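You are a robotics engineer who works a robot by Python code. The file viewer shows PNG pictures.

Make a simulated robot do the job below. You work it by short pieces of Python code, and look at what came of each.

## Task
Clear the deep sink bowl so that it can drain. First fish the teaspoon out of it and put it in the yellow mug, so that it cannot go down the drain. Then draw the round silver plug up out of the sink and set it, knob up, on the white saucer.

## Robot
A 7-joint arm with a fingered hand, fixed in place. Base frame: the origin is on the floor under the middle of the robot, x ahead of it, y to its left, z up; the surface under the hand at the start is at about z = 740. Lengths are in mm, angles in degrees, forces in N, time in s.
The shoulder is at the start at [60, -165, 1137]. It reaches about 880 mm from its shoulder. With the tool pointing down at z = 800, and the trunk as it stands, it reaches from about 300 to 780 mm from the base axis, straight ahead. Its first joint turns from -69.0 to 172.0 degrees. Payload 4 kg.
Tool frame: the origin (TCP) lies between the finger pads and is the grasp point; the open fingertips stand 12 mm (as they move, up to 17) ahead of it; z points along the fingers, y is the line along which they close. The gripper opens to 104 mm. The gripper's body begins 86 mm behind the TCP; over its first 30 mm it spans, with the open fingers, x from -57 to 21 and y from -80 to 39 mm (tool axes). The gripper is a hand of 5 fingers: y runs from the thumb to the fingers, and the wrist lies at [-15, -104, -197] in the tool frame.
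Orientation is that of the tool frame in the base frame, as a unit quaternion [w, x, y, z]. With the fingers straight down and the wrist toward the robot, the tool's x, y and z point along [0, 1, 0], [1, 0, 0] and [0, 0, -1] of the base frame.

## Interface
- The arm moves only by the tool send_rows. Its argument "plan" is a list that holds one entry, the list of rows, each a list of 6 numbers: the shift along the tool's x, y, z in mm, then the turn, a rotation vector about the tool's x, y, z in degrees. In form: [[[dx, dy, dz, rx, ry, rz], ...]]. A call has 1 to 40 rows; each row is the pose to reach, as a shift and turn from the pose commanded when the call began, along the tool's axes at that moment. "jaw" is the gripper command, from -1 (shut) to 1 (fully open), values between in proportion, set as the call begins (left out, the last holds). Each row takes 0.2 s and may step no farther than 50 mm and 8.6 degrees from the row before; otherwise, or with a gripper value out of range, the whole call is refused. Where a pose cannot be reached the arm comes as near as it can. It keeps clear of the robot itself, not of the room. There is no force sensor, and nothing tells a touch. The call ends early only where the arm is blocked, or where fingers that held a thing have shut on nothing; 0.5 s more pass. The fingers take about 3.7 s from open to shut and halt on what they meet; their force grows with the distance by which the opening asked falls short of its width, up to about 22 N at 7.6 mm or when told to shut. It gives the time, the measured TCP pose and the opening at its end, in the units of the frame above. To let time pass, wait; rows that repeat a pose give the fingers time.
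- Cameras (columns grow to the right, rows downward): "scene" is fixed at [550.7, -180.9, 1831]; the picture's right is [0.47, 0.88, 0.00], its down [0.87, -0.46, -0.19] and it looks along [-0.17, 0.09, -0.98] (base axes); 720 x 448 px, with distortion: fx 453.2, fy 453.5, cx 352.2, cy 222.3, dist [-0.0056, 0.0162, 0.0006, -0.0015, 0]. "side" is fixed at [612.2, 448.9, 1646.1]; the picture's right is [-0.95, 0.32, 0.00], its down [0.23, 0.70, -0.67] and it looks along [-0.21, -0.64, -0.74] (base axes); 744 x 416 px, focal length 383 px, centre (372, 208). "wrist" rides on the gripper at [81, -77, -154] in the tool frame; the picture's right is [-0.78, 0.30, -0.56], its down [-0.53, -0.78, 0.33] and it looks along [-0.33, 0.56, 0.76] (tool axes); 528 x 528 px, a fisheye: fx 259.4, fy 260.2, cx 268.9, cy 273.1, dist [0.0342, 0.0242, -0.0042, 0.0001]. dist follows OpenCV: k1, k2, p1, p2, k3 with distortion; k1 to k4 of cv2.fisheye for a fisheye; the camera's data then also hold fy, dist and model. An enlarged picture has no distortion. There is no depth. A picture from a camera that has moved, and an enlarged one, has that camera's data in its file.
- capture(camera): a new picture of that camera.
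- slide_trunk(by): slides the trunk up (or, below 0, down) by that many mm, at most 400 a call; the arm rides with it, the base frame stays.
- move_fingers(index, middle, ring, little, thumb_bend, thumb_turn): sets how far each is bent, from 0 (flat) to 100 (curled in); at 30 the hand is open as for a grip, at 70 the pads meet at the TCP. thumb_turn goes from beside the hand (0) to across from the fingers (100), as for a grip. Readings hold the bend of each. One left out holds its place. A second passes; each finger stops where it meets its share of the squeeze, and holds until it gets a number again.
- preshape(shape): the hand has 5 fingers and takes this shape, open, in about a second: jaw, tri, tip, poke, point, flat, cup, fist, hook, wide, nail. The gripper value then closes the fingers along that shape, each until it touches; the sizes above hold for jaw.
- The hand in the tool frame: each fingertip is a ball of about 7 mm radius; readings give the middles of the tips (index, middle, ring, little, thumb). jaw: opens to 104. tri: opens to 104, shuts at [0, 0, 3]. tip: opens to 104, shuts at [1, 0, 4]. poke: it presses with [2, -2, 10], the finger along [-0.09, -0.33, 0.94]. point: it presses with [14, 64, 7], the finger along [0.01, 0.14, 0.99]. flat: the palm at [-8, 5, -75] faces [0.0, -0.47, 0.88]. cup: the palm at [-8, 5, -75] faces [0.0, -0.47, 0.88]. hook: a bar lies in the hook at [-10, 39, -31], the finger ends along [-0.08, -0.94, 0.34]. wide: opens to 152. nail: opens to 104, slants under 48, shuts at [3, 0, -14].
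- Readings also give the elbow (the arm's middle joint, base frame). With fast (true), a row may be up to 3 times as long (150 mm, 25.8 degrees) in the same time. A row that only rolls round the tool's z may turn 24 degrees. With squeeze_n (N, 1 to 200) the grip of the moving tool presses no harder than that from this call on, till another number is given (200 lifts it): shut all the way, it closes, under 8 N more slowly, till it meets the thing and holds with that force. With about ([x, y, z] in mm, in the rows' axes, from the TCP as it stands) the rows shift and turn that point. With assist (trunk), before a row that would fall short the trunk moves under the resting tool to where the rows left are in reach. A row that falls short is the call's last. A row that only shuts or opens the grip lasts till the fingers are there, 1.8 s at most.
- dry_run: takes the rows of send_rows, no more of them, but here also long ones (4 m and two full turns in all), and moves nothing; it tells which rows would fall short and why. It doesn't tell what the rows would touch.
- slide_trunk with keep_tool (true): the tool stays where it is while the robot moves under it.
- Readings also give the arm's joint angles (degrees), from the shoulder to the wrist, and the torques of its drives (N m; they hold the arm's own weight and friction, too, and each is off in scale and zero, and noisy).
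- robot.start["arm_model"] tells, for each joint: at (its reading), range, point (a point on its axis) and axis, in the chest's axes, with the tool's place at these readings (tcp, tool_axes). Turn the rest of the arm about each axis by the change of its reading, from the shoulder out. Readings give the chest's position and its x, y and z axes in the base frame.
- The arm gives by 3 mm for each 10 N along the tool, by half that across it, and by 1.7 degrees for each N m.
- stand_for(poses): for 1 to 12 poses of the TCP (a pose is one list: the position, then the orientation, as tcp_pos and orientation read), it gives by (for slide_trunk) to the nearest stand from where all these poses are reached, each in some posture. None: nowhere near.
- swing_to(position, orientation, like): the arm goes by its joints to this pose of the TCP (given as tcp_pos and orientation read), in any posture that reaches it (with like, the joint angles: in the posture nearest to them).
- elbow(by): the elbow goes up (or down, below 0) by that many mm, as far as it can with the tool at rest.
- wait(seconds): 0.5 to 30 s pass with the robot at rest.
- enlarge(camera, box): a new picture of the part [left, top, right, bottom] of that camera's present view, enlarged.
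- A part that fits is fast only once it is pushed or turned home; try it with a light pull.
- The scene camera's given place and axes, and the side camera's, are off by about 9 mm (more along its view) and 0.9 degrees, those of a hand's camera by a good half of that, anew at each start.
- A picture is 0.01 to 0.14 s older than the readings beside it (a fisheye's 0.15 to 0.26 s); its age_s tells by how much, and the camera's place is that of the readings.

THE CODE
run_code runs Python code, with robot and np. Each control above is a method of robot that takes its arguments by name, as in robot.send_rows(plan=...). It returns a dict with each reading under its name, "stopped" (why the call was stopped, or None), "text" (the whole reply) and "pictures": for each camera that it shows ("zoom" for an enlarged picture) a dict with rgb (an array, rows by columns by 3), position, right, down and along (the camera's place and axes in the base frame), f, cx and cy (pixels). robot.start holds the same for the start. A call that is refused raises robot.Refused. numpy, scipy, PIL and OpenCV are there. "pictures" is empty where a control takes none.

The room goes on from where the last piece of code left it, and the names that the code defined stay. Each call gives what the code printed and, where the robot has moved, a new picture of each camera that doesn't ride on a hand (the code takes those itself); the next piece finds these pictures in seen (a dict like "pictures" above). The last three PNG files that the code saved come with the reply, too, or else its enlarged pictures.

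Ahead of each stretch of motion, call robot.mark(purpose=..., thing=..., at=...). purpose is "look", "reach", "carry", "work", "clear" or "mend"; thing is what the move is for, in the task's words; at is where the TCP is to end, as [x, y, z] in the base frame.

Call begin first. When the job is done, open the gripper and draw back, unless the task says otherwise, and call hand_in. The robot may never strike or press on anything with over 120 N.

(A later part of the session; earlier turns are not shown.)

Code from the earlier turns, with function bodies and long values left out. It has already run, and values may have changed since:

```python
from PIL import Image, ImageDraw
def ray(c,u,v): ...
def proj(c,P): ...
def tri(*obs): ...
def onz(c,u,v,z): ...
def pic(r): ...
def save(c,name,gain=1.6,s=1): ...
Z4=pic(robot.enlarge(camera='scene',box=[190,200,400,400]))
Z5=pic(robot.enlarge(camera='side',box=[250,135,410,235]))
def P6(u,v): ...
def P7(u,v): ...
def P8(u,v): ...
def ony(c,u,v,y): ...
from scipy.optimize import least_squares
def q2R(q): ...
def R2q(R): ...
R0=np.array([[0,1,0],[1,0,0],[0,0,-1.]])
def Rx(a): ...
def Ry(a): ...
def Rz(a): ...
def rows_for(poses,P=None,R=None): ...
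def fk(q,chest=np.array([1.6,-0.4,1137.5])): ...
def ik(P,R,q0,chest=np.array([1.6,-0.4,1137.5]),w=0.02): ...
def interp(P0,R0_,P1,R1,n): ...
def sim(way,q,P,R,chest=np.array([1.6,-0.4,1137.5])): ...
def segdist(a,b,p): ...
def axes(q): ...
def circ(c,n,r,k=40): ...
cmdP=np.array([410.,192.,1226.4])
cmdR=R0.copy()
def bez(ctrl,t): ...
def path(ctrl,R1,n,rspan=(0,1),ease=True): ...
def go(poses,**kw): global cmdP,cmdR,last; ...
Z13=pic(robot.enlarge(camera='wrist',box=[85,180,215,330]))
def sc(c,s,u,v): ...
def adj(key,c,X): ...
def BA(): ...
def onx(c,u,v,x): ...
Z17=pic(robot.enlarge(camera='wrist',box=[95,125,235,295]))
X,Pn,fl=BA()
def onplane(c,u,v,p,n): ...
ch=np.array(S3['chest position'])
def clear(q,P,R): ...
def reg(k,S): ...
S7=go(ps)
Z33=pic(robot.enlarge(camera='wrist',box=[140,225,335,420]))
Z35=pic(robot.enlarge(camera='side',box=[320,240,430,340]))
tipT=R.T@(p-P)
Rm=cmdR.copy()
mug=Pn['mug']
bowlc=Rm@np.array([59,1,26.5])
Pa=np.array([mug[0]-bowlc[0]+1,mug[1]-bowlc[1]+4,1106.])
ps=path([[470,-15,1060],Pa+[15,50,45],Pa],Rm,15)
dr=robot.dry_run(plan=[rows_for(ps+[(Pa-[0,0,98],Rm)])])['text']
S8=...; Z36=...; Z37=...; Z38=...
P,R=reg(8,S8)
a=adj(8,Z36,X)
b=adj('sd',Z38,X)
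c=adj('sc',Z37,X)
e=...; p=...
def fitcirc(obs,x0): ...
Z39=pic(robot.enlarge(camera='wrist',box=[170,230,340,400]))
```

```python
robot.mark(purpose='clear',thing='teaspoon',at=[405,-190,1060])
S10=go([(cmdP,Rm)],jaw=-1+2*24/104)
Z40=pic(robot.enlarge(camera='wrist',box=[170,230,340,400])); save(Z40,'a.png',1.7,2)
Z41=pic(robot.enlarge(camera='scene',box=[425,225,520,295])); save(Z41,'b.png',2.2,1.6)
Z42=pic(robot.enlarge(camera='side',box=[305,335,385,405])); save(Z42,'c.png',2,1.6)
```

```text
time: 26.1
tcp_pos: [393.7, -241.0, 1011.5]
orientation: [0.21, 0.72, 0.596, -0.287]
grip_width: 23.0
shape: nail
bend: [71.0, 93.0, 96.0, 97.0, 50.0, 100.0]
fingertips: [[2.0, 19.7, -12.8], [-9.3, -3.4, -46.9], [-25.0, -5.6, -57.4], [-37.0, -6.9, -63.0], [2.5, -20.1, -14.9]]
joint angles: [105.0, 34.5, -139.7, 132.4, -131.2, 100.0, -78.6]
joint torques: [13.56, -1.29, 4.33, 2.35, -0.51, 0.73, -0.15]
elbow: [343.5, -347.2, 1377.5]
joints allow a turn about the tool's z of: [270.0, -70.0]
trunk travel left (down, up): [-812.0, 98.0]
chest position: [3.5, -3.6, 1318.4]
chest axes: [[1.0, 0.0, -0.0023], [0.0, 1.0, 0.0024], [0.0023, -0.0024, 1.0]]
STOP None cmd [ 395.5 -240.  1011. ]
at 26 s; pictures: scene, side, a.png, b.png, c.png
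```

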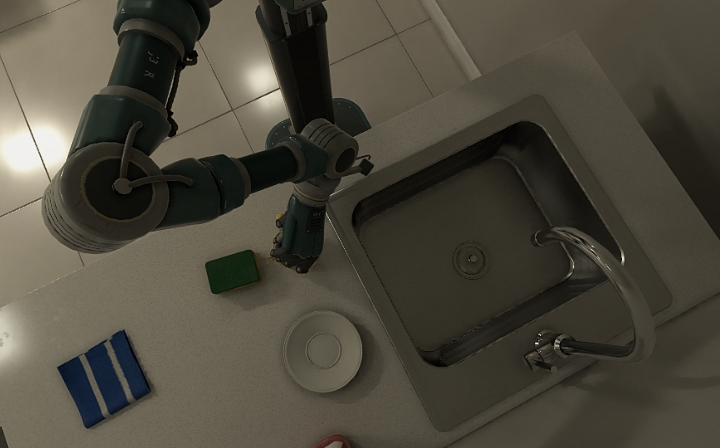

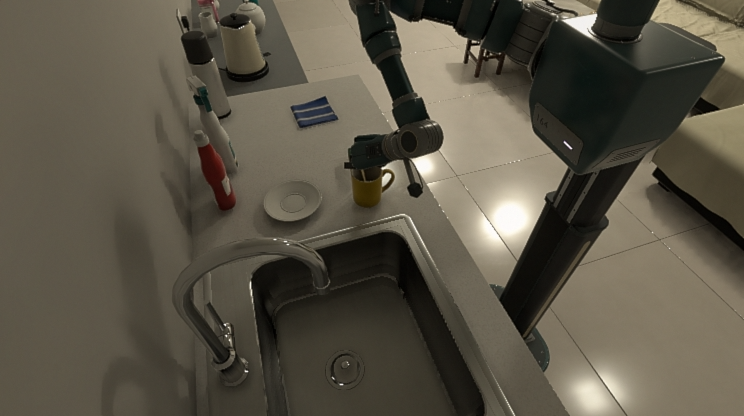

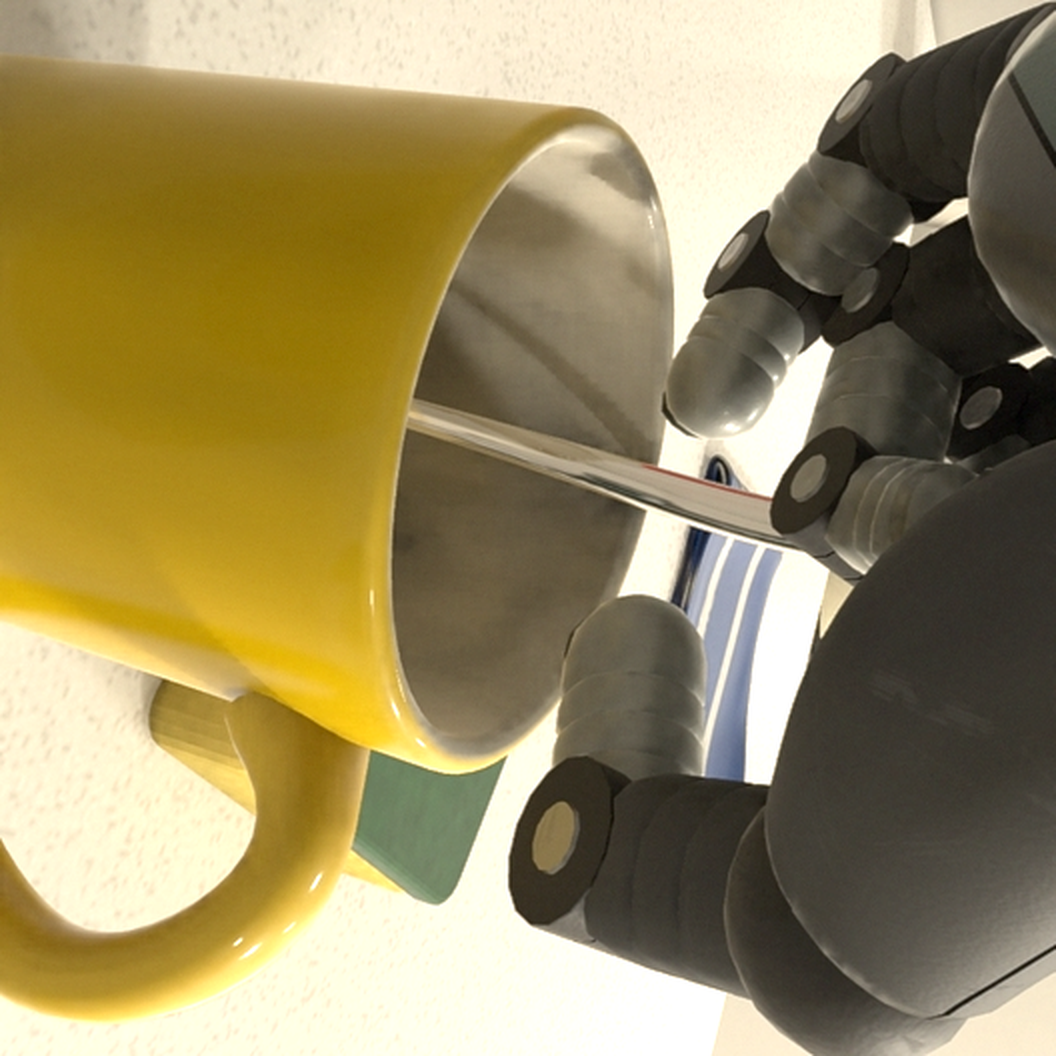

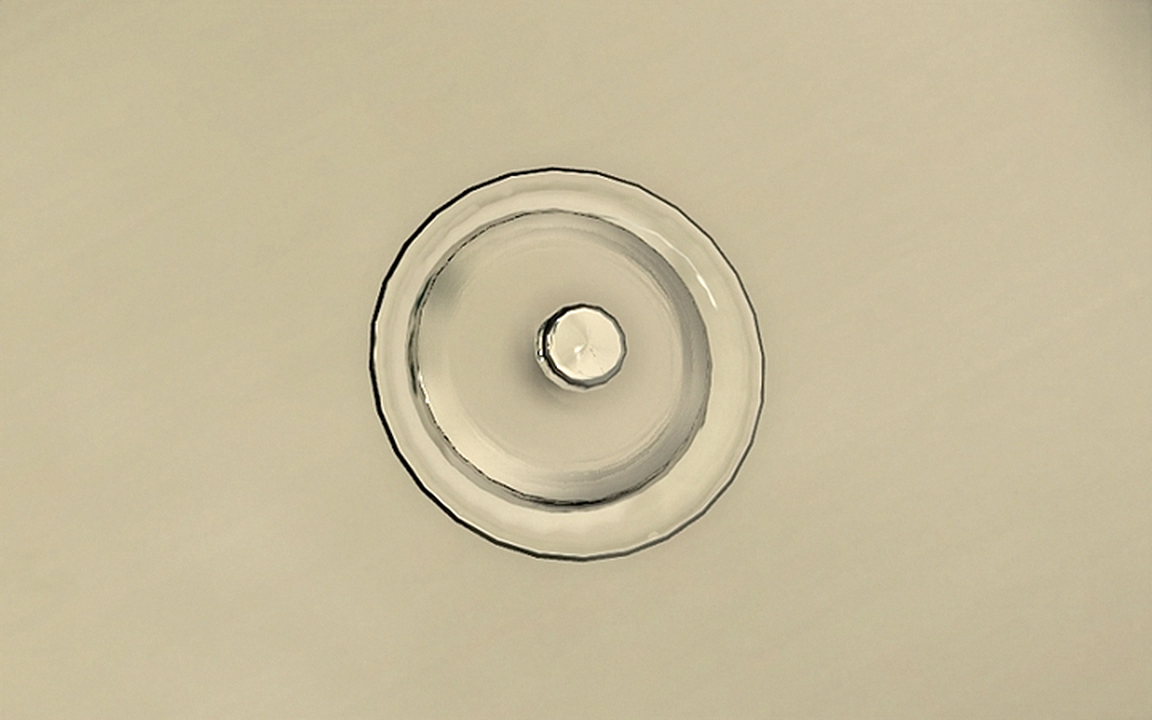

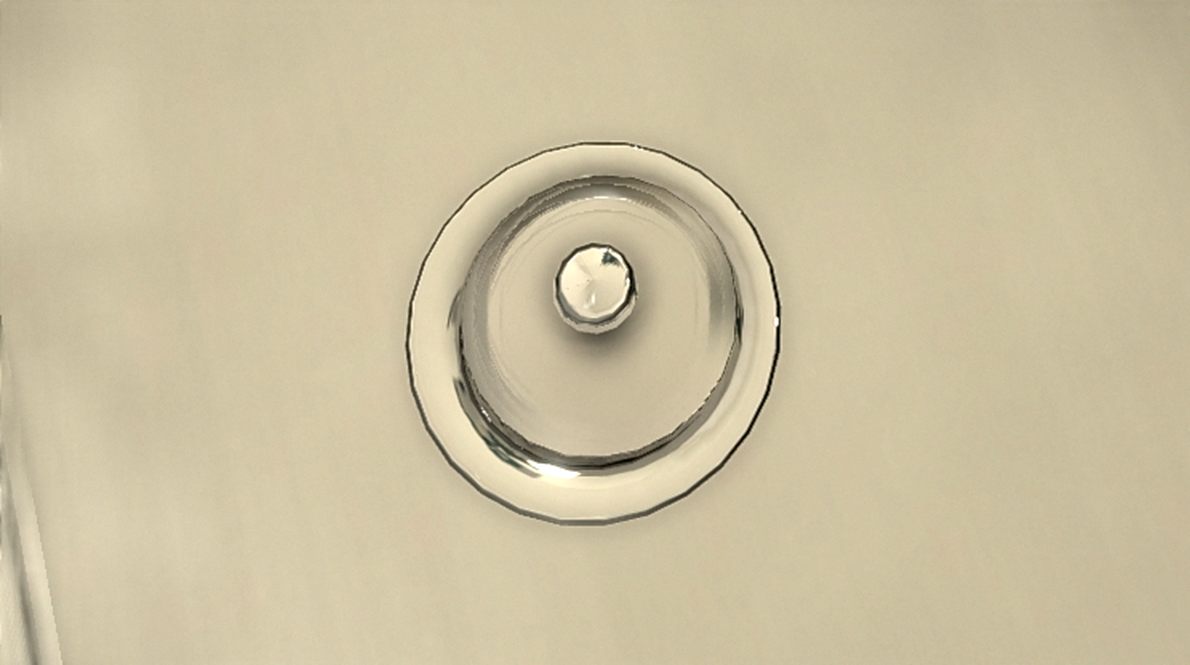

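```python
A17=adj(3,Z17,X);kn=Pn['knob']
print('knob now',tri(sc(adj('sc',Z41,X),1.6,586,345),sc(adj('sd',Z42,X),1.6,595,282),sc(A17,2,608,262)))
print('disc',fitcirc([sc(A17,2,*u) for u in [(265,290),(325,190),(440,159),(700,243),(825,453),(800,545),(672,604),(510,578),(345,470)]]+[sc(adj(2,Z13,X),2,*u) for u in [(270,350),(360,228),(540,210),(720,322),(760,430),(682,563),(557,597),(385,553)]]+[sc(adj('sc',Z41,X),1.6,*u) for u in [(415,350),(560,210),(711,365),(570,504)]]+[sc(adj('sd',Z42,X),1.6,*u) for u in [(458,325),(600,176),(739,310),(585,460)]],[572,131,745,34]))
robot.mark(purpose='clear',thing='teaspoon',at=[410,-180,1060])
full=path([cmdP+[12,65,80],[540,60,1060],[572,130,930],[572,130,835]],R0,21,rspan=(0.12,0.8))
dr=robot.dry_run(plan=[rows_for(full+[([572,130,760],R0)])])['text'];print(dr)
tap=[np.array(p) for p in [(588,131,1105),(588,131,1150),(590,131,1200),(610,131,1240),(650,131,1265)]]
q=np.array(S10['joint angles'])
for p,r in full:
    q,e=ik(p,r,q,ch);pts=fk(q,ch)[2];kn_=p+r@[0,40,-90];cam=p+r@[81,-77,-154]
    print(p,q,'tap',round(min(min(segdist(pts[3],pts[5],t),segdist(pts[5],kn_,t),np.linalg.norm(cam-t)) for t in tap)))
```

```text
knob now (array([571.1, 130.5, 764. ]), [0.1, 0.1, 0.1])
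disc (array([571.4, 130.3, 743.3,  34. ]), np.float64(1.1))
every row is in reach
fingertips at the last pose, as now bent (base frame): [[589.0, 132.0, 774.0], [566.0, 121.0, 808.0], [564.0, 105.0, 818.0], [563.0, 93.0, 824.0], [550.0, 132.0, 776.0]]
[ 396.8 -234.  1017.5] [ 105.2   33.7 -138.7  131.7 -130.    99.9  -79.3] tap 301
[ 399.9 -223.7 1026. ] [ 105.8   32.4 -136.8  131.4 -127.6  100.7  -79.6] tap 292
[ 405.3 -208.7 1034.7] [ 106.1   30.4 -134.4  130.4 -124.7  101.5  -79.9] tap 278
[ 413.  -189.6 1042.2] [ 106.    27.6 -131.6  128.4 -121.7  102.3  -80.4] tap 260
[ 423.  -166.9 1047.5] [ 106.3   26.3 -128.7  126.9 -120.3  100.9  -80.9] tap 245
[ 434.8 -141.5 1050.3] [ 106.    24.8 -125.9  124.7 -119.3   99.   -81.4] tap 227
[ 448.  -114.  1050.2] [ 105.3   23.  -123.4  121.9 -119.    96.7  -81.7] tap 208
[ 462.2  -85.2 1047.1] [ 104.1   21.  -121.2  118.6 -119.2   94.1  -81.9] tap 190
[ 477.   -55.8 1040.9] [ 102.5   19.  -119.5  114.9 -120.    91.   -82. ] tap 168
[ 492.   -26.3 1031.6] [ 100.5   16.8 -118.1  110.9 -121.4   87.6  -81.9] tap 140
[ 506.8    2.3 1019.1] [  98.2   14.7 -117.1  106.7 -123.4   83.8  -81.6] tap 113
[ 520.8   29.6 1003.7] [  95.5   12.7 -116.5  102.4 -125.7   79.7  -81.2] tap 89
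[533.8  54.5 985.3] [  92.5   10.9 -116.2   98.  -128.5   75.3  -80.5] tap 72
[545.1  76.5 964.6] [  89.3    9.2 -116.2   93.6 -131.5   70.7  -79.6] tap 64
[554.5  94.8 942.2] [  86.     7.9 -116.4   89.4 -134.8   66.1  -78.5] tap 66
[561.7 109.  918.9] [  83.     5.5 -116.9   84.3 -136.7   63.1  -78.3] tap 74
[566.7 119.  896.2] [  80.2    2.9 -117.7   79.2 -137.6   61.2  -78.6] tap 86
[569.7 125.3 875.4] [  77.7    0.9 -118.4   74.8 -138.6   59.4  -78.8] tap 100
[571.3 128.5 857.6] [  75.5   -0.5 -119.1   71.3 -139.6   57.8  -78.8] tap 113
[571.9 129.8 843.9] [  73.9   -1.4 -119.6   68.8 -140.3   56.6  -78.8] tap 124
[572. 130. 835.] [  72.8   -1.9 -120.    67.2 -140.9   55.8  -78.7] tap 131
at 26 s; pictures: scene, side
```

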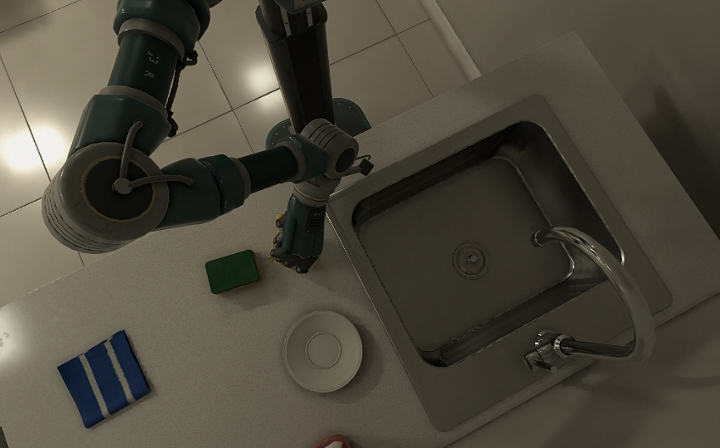

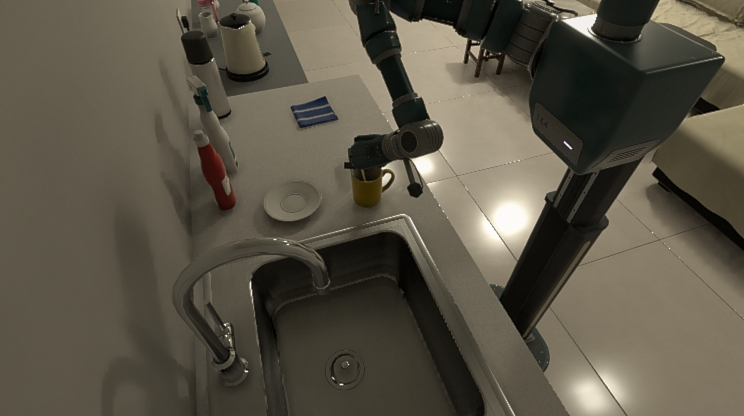

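```python
robot.mark(purpose='clear',thing='teaspoon',at=[415,-175,1050])
S11=go(path([cmdP+[5,28,30],[415,-175,1050]],Rm,5),jaw=0.0)
robot.mark(purpose='reach',thing='round silver plug',at=[571,130,763])
S12=robot.preshape(shape='tri');print(S12['text'])
full=path([[470,-10,1065],[540,100,900],[572,130,870],[572,130,792]],R0,19,rspan=(0.0,0.7))
dr=robot.dry_run(plan=[rows_for(full+[([572,130,760],R0)])])['text'];print(dr)
q=np.array(S12['joint angles']);m=[]
for p,r in full:
    q,e=ik(p,r,q,ch);pts=fk(q,ch)[2];kn_=p+r@[0,40,-90];cam=p+r@[81,-77,-154]
    m.append(round(min(min(segdist(pts[3],pts[5],t),segdist(pts[5],kn_,t),np.linalg.norm(cam-t)) for t in tap)));print(p,m[-1])
if 'every row is in reach' in dr and min(m)>88 and S11['stopped'] is None:
    S13=go(full,jaw=-1+2*42/104,squeeze_n=15)
    Z43=pic(robot.enlarge(camera='wrist',box=[180,235,340,405])); save(Z43,'a.png',2.2,2)
    Z44=pic(robot.enlarge(camera='side',box=[300,315,400,405])); save(Z44,'b.png',2.2,1.6)
    Z45=pic(robot.enlarge(camera='scene',box=[250,200,350,290])); save(Z45,'c.png',2,1.6)
```

```text
time: 27.5
tcp_pos: [413.1, -175.1, 1051.4]
orientation: [0.211, 0.719, 0.596, -0.288]
grip_width: 52.2
shape: nail
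bend: [57.0, 93.0, 95.0, 96.0, 38.0, 100.0]
fingertips: [[0.6, 33.3, -11.6], [-9.3, -3.4, -46.9], [-25.0, -6.9, -56.7], [-36.1, -7.8, -62.0], [1.2, -33.9, -12.2]]
joint angles: [106.7, 25.8, -129.3, 128.3, -118.7, 103.8, -79.9]
joint torques: [14.0, -0.47, 5.03, 1.6, -0.59, 0.73, -0.08]
elbow: [365.0, -298.0, 1396.1]
joints allow a turn about the tool's z of: [270.0, -70.0]
trunk travel left (down, up): [-812.0, 98.0]
chest position: [4.7, -1.9, 1317.4]
chest axes: [[1.0, 0.0, -0.0025], [0.0, 1.0, 0.0017], [0.0025, -0.0017, 1.0]]
STOP None cmd [ 415. -175. 1050.]
time: 28.4
tcp_pos: [412.9, -175.5, 1051.1]
orientation: [0.21, 0.719, 0.596, -0.289]
grip_width: 95.3
shape: tri
bend: [31.0, 36.0, 95.0, 96.0, 33.0, 97.0]
fingertips: [[7.6, 55.8, 3.8], [-8.9, 51.6, 4.1], [-25.0, -6.9, -56.7], [-36.1, -7.8, -62.0], [1.5, -58.0, 1.6]]
joint angles: [106.7, 25.8, -129.3, 128.4, -118.7, 103.8, -79.9]
joint torques: [14.62, -0.85, 4.95, 1.58, -0.55, 0.66, -0.11]
elbow: [365.0, -298.0, 1396.1]
trunk travel left (down, up): [-812.0, 98.0]
chest position: [4.6, -2.2, 1317.4]
chest axes: [[1.0, 0.0, -0.0025], [0.0, 1.0, 0.0019], [0.0025, -0.0019, 1.0]]
every row is in reach
fingertips at the last pose, as now bent (base frame): [[628.0, 138.0, 758.0], [625.0, 121.0, 757.0], [563.0, 105.0, 817.0], [562.0, 93.0, 823.0], [511.0, 130.0, 759.0]]
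[ 417.9 -166.5 1050.6] 246
[ 422.5 -153.2 1050.8] 238
[ 428.9 -135.6 1049.9] 229
[ 436.8 -114.6 1046.8] 217
[ 446.3  -91.  1041. ] 204
[ 457.   -65.8 1032. ] 182
[ 468.8  -39.9 1019.7] 159
[ 481.2  -14.1 1004.3] 136
[494.1  11.  986.4] 117
[507.1  34.8 966.3] 104
[519.9  56.9 944.8] 99
[532.3  76.8 922.3] 100
[543.9  94.1 899.4] 104
[554.1 108.4 876.5] 112
[562.3 119.  854.2] 122
[567.9 125.6 833.2] 135
[570.8 128.8 815. ] 148
[571.8 129.8 800.9] 158
[572. 130. 792.] 165
time: 33.3
tcp_pos: [569.3, 130.7, 793.0]
orientation: [-0.001, 0.707, 0.708, -0.001]
grip_width: 39.9
shape: tri
bend: [53.0, 54.0, 95.0, 96.0, 55.0, 100.0]
fingertips: [[7.9, 28.1, 3.8], [-9.4, 27.7, 3.8], [-25.3, -6.5, -54.8], [-37.1, -8.0, -61.2], [0.2, -29.1, 3.7]]
joint angles: [64.3, -1.9, -114.2, 60.9, -148.3, 55.0, -82.6]
joint torques: [17.03, -2.68, 5.24, 2.72, -0.84, -0.03, -0.19]
elbow: [362.9, -135.8, 1160.2]
joints allow a turn about the tool's z of: [50.0, -50.0]
trunk travel left (down, up): [-812.0, 98.0]
chest position: [3.1, -0.5, 1317.0]
chest axes: [[1.0, 0.0, -0.003], [0.0, 1.0, 0.0005], [0.003, -0.0005, 1.0]]
STOP None cmd [572. 130. 792.]
at 33 s; pictures: scene, side, a.png, b.png, c.png
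```

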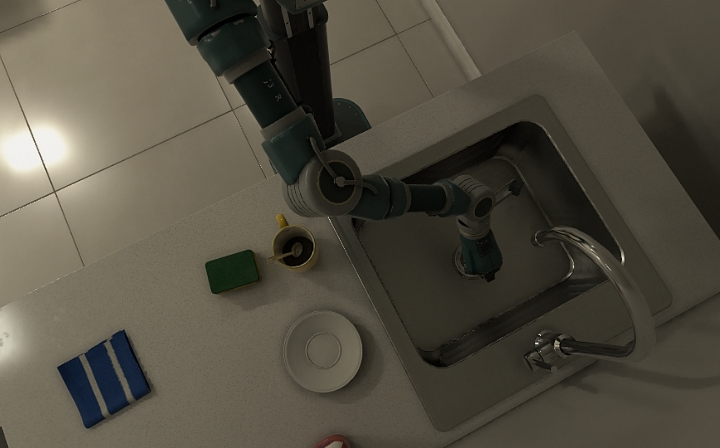

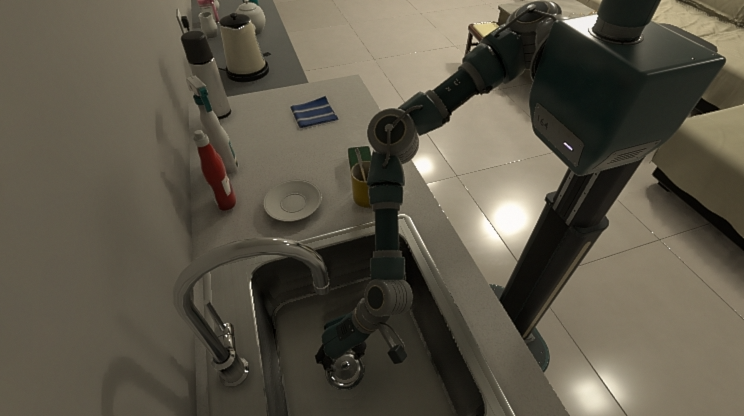

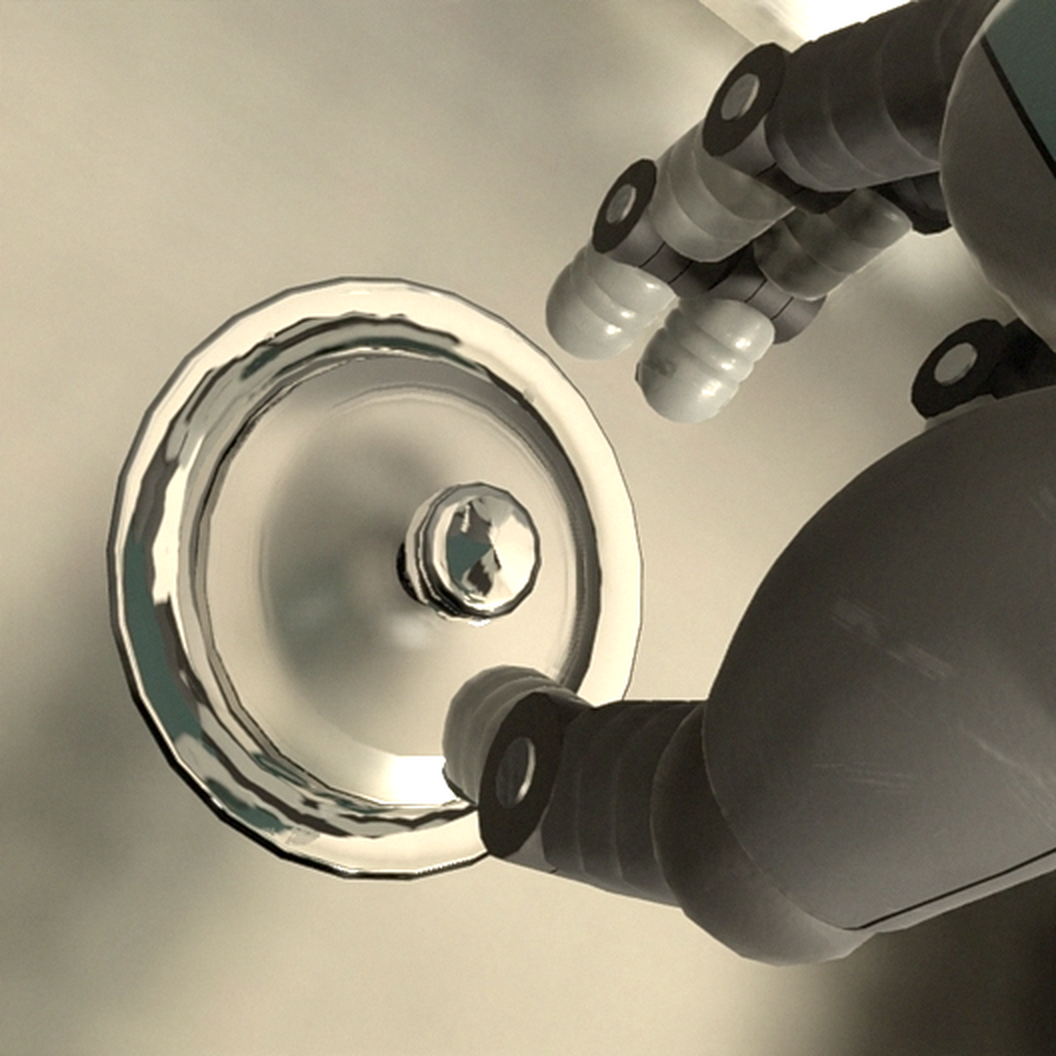

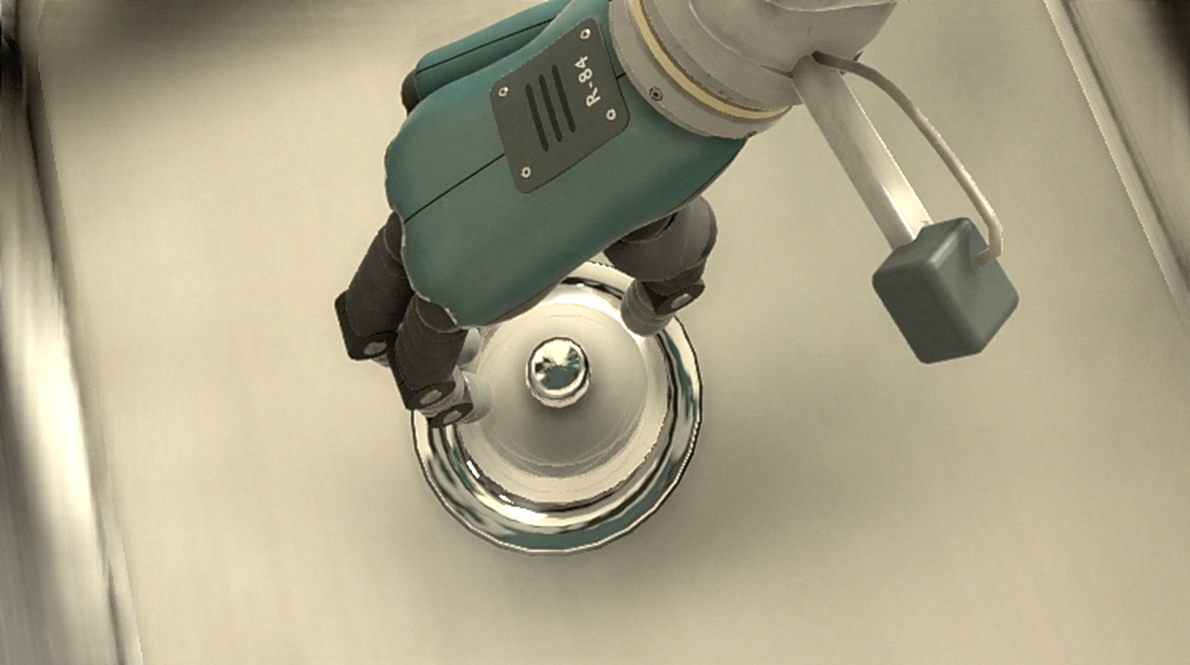

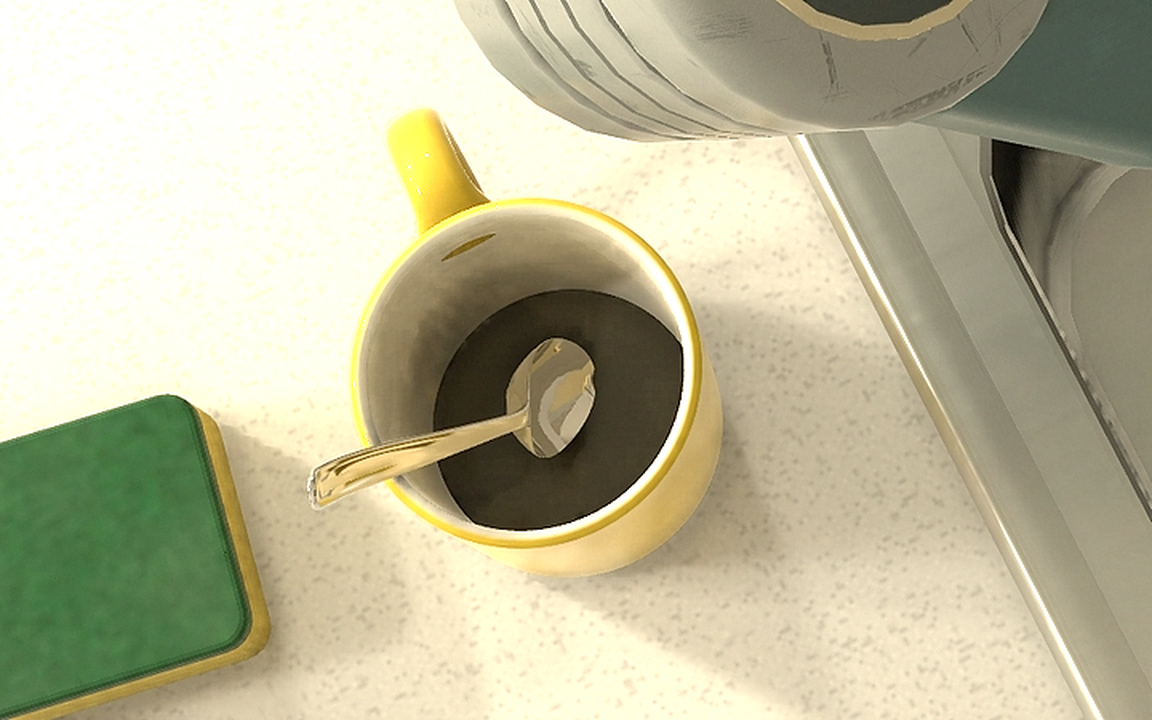

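```python
P,R=reg(13,S13)
a=adj(13,Z43,X);b=adj('sd',Z44,X)
p,e=tri(sc(a,2,485,548),sc(b,1.6,558,367));print(p,e,R.T@(p-P),R.T@(onz(*sc(a,2,485,548),764)-P),P)
for n,u,v in (('thumb',(500,735),(642,315)),('index',(594,312),(474,402))):
    p,e=tri(sc(a,2,*u),sc(b,1.6,*v));print(n,p,e,R.T@(p-P))
save(Z17,'a.png',1.8,2);im=Image.open('a.png');d=ImageDraw.Draw(im)
for z,r,col in ((762.5,10,'red'),(756.5,10,'yellow'),(746,6,'cyan')):
    d.line([tuple(x) for x in proj(A17,circ([571.1,130.5,z],[0,0,1.],r))*2+.5],fill=col)
im.crop((440,150,760,470)).resize((960,960),Image.LANCZOS).save('a.png')
```

```text
[571.1 130.7 762. ] [0.9, 0.9] [ 0.1  1.1 30.9] [ 1.9  0.3 28.9] [570.  130.5 792.9]
thumb [543.1 130.2 781.8] [0.2, 0.2] [ -0.3 -26.9  11.2]
index [598.5 140.5 787.6] [0.2, 0.2] [ 9.9 28.5  5.2]
at 33 s; pictures: a.png
```

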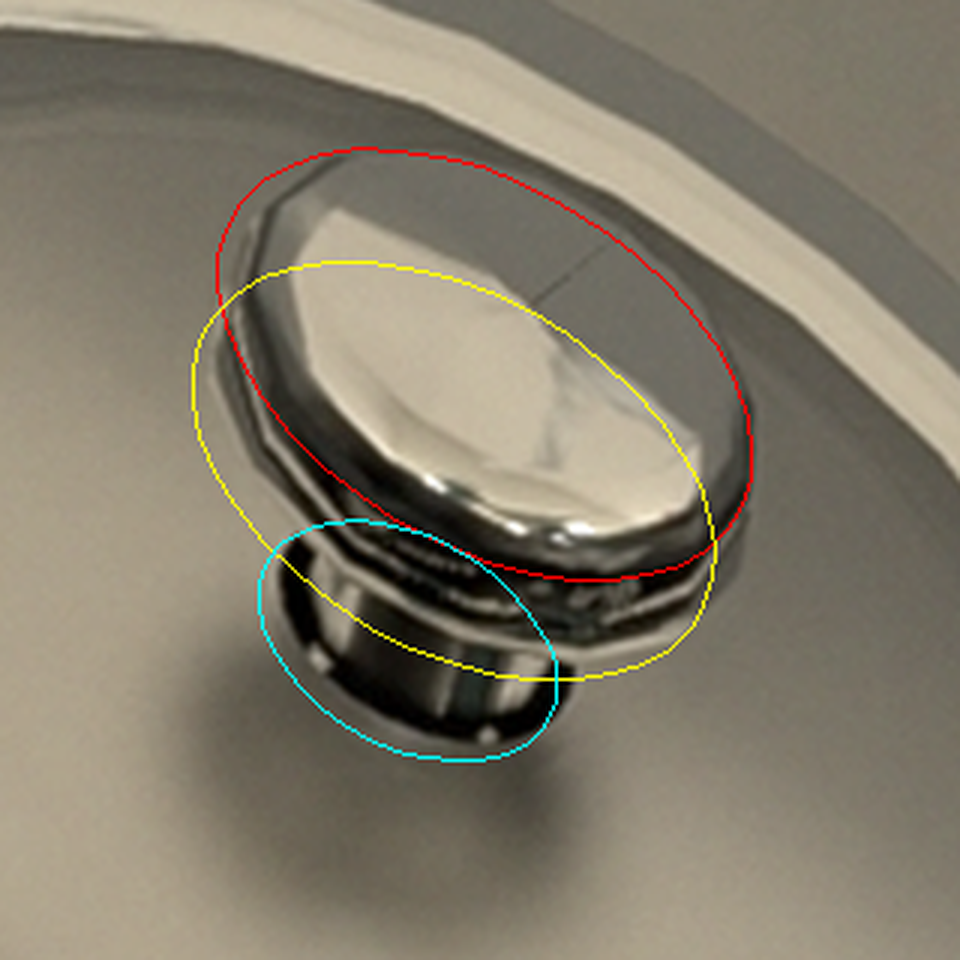

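```python
go(path([[572,131,761]],R0,4))
S14=go([(cmdP,R0)],jaw=-1,squeeze_n=15)
Z46=pic(robot.enlarge(camera='wrist',box=[190,240,340,400])); save(Z46,'a.png',2.4,2)
Z47=pic(robot.enlarge(camera='side',box=[305,330,395,405])); save(Z47,'b.png',2.4,1.6)
```

```text
time: 34.3
tcp_pos: [570.5, 132.5, 762.9]
orientation: [-0.001, 0.707, 0.708, -0.001]
grip_width: 39.9
shape: tri
bend: [53.0, 54.0, 95.0, 96.0, 55.0, 100.0]
fingertips: [[7.9, 28.1, 3.8], [-9.4, 27.7, 3.8], [-25.3, -6.5, -54.8], [-37.1, -8.0, -61.2], [0.2, -29.1, 3.7]]
joint angles: [57.2, -3.3, -107.7, 53.2, -154.3, 52.7, -87.5]
joint torques: [16.65, -3.61, 4.66, 3.34, -0.84, -0.28, -0.14]
elbow: [340.8, -125.1, 1128.9]
joints allow a turn about the tool's z of: [40.0, -40.0]
trunk travel left (down, up): [-812.0, 98.0]
chest position: [2.9, -0.5, 1316.9]
chest axes: [[1.0, 0.0, -0.0028], [0.0, 1.0, 0.0005], [0.0028, -0.0005, 1.0]]
STOP None cmd [572. 131. 761.]
time: 36.2
tcp_pos: [570.6, 132.5, 763.1]
orientation: [0.0, 0.707, 0.708, 0.0]
grip_width: 11.6
shape: tri
bend: [68.0, 66.0, 99.0, 100.0, 63.0, 100.0]
fingertips: [[9.0, 10.1, 3.9], [-8.8, 11.7, 3.8], [-24.9, -7.4, -61.1], [-36.1, -7.1, -67.0], [1.2, -16.3, 1.9]]
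joint angles: [57.2, -3.2, -107.7, 53.3, -154.4, 52.8, -87.3]
joint torques: [16.95, -4.31, 4.58, 2.97, -0.75, -0.12, -0.2]
elbow: [340.8, -125.1, 1128.9]
joints allow a turn about the tool's z of: [40.0, -40.0]
trunk travel left (down, up): [-812.0, 98.0]
chest position: [3.0, -0.5, 1316.9]
chest axes: [[1.0, 0.0, -0.0028], [0.0, 1.0, 0.0005], [0.0028, -0.0005, 1.0]]
STOP None cmd [572. 131. 761.]
at 36 s; pictures: scene, side, a.png, b.png
```

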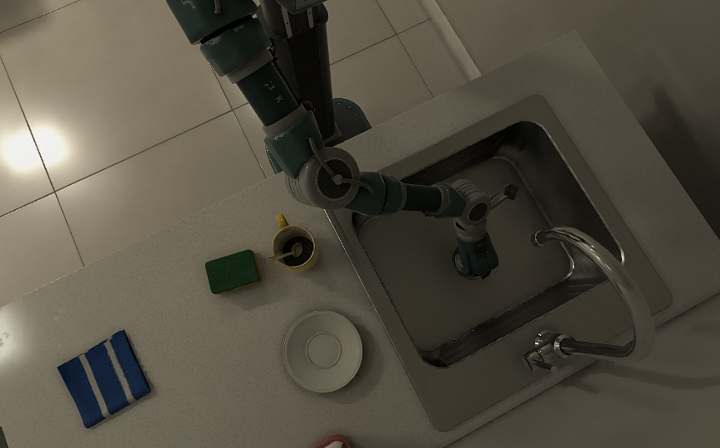

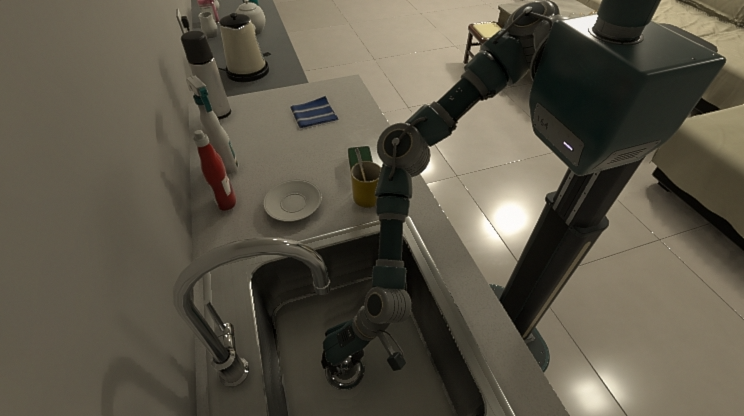

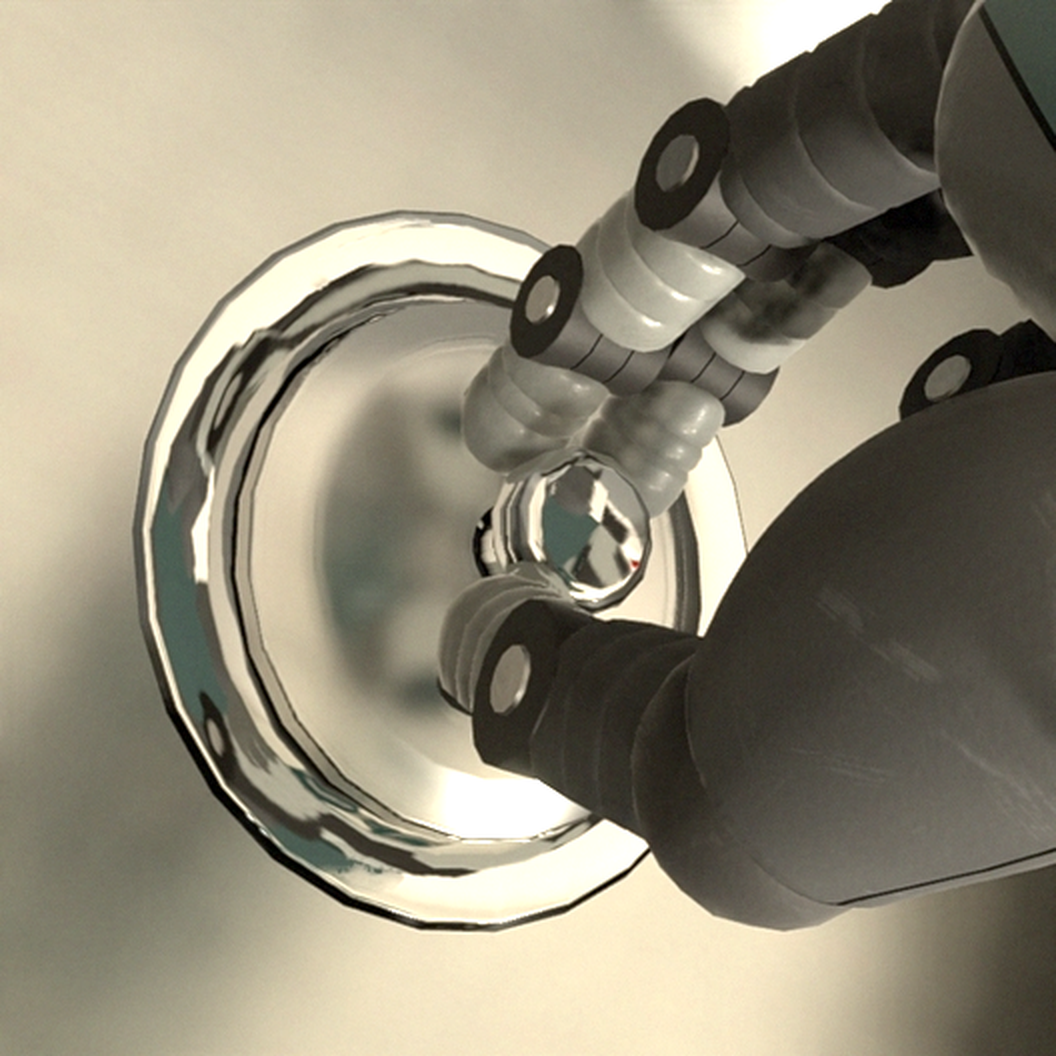

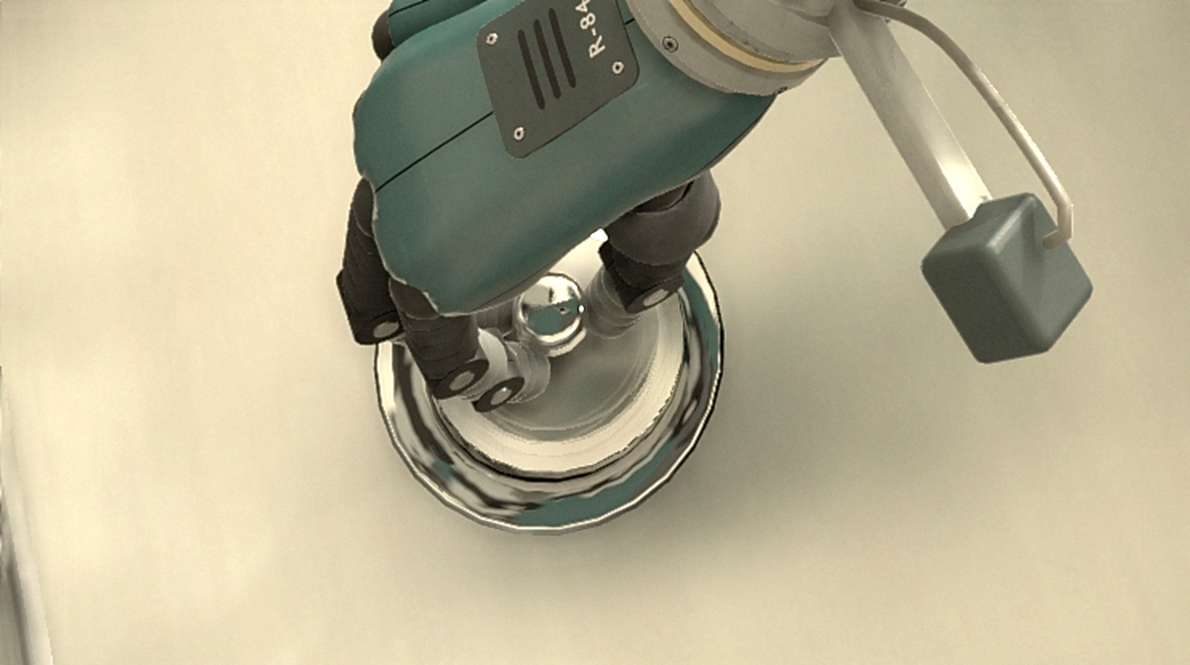

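```python
robot.mark(purpose='work',thing='round silver plug',at=[571,131,836])
S15=go([(cmdP+[0,0,z],R0) for z in (3,7,12,18,25,33,43,55,67,75)])
Z48=pic(robot.enlarge(camera='wrist',box=[170,240,340,410])); save(Z48,'a.png',2.4,2)
Z49=pic(robot.enlarge(camera='side',box=[300,310,400,400])); save(Z49,'b.png',2.4,1.6)
Z50=pic(robot.enlarge(camera='scene',box=[425,215,530,300])); save(Z50,'c.png',2.4,1.6)
```

```text
time: 38.7
tcp_pos: [570.7, 131.3, 838.2]
orientation: [-0.001, 0.707, 0.708, 0.0]
grip_width: 11.6
shape: tri
bend: [68.0, 66.0, 100.0, 100.0, 63.0, 100.0]
fingertips: [[9.0, 10.1, 3.9], [-9.4, 12.8, 4.7], [-26.4, -5.3, -64.9], [-36.7, -6.0, -70.4], [1.2, -16.3, 1.9]]
joint angles: [63.4, 2.6, -103.3, 68.9, -151.8, 63.0, -89.1]
joint torques: [17.96, -2.63, 6.5, 3.65, -0.83, -0.13, -0.14]
elbow: [363.8, -161.6, 1163.9]
joints allow a turn about the tool's z of: [60.0, -50.0]
trunk travel left (down, up): [-812.0, 98.0]
chest position: [3.2, -0.7, 1317.4]
chest axes: [[1.0, 0.0, -0.003], [0.0, 1.0, 0.0006], [0.003, -0.0006, 1.0]]
STOP None cmd [572. 131. 836.]
at 39 s; pictures: scene, side, a.png, b.png, c.png
```

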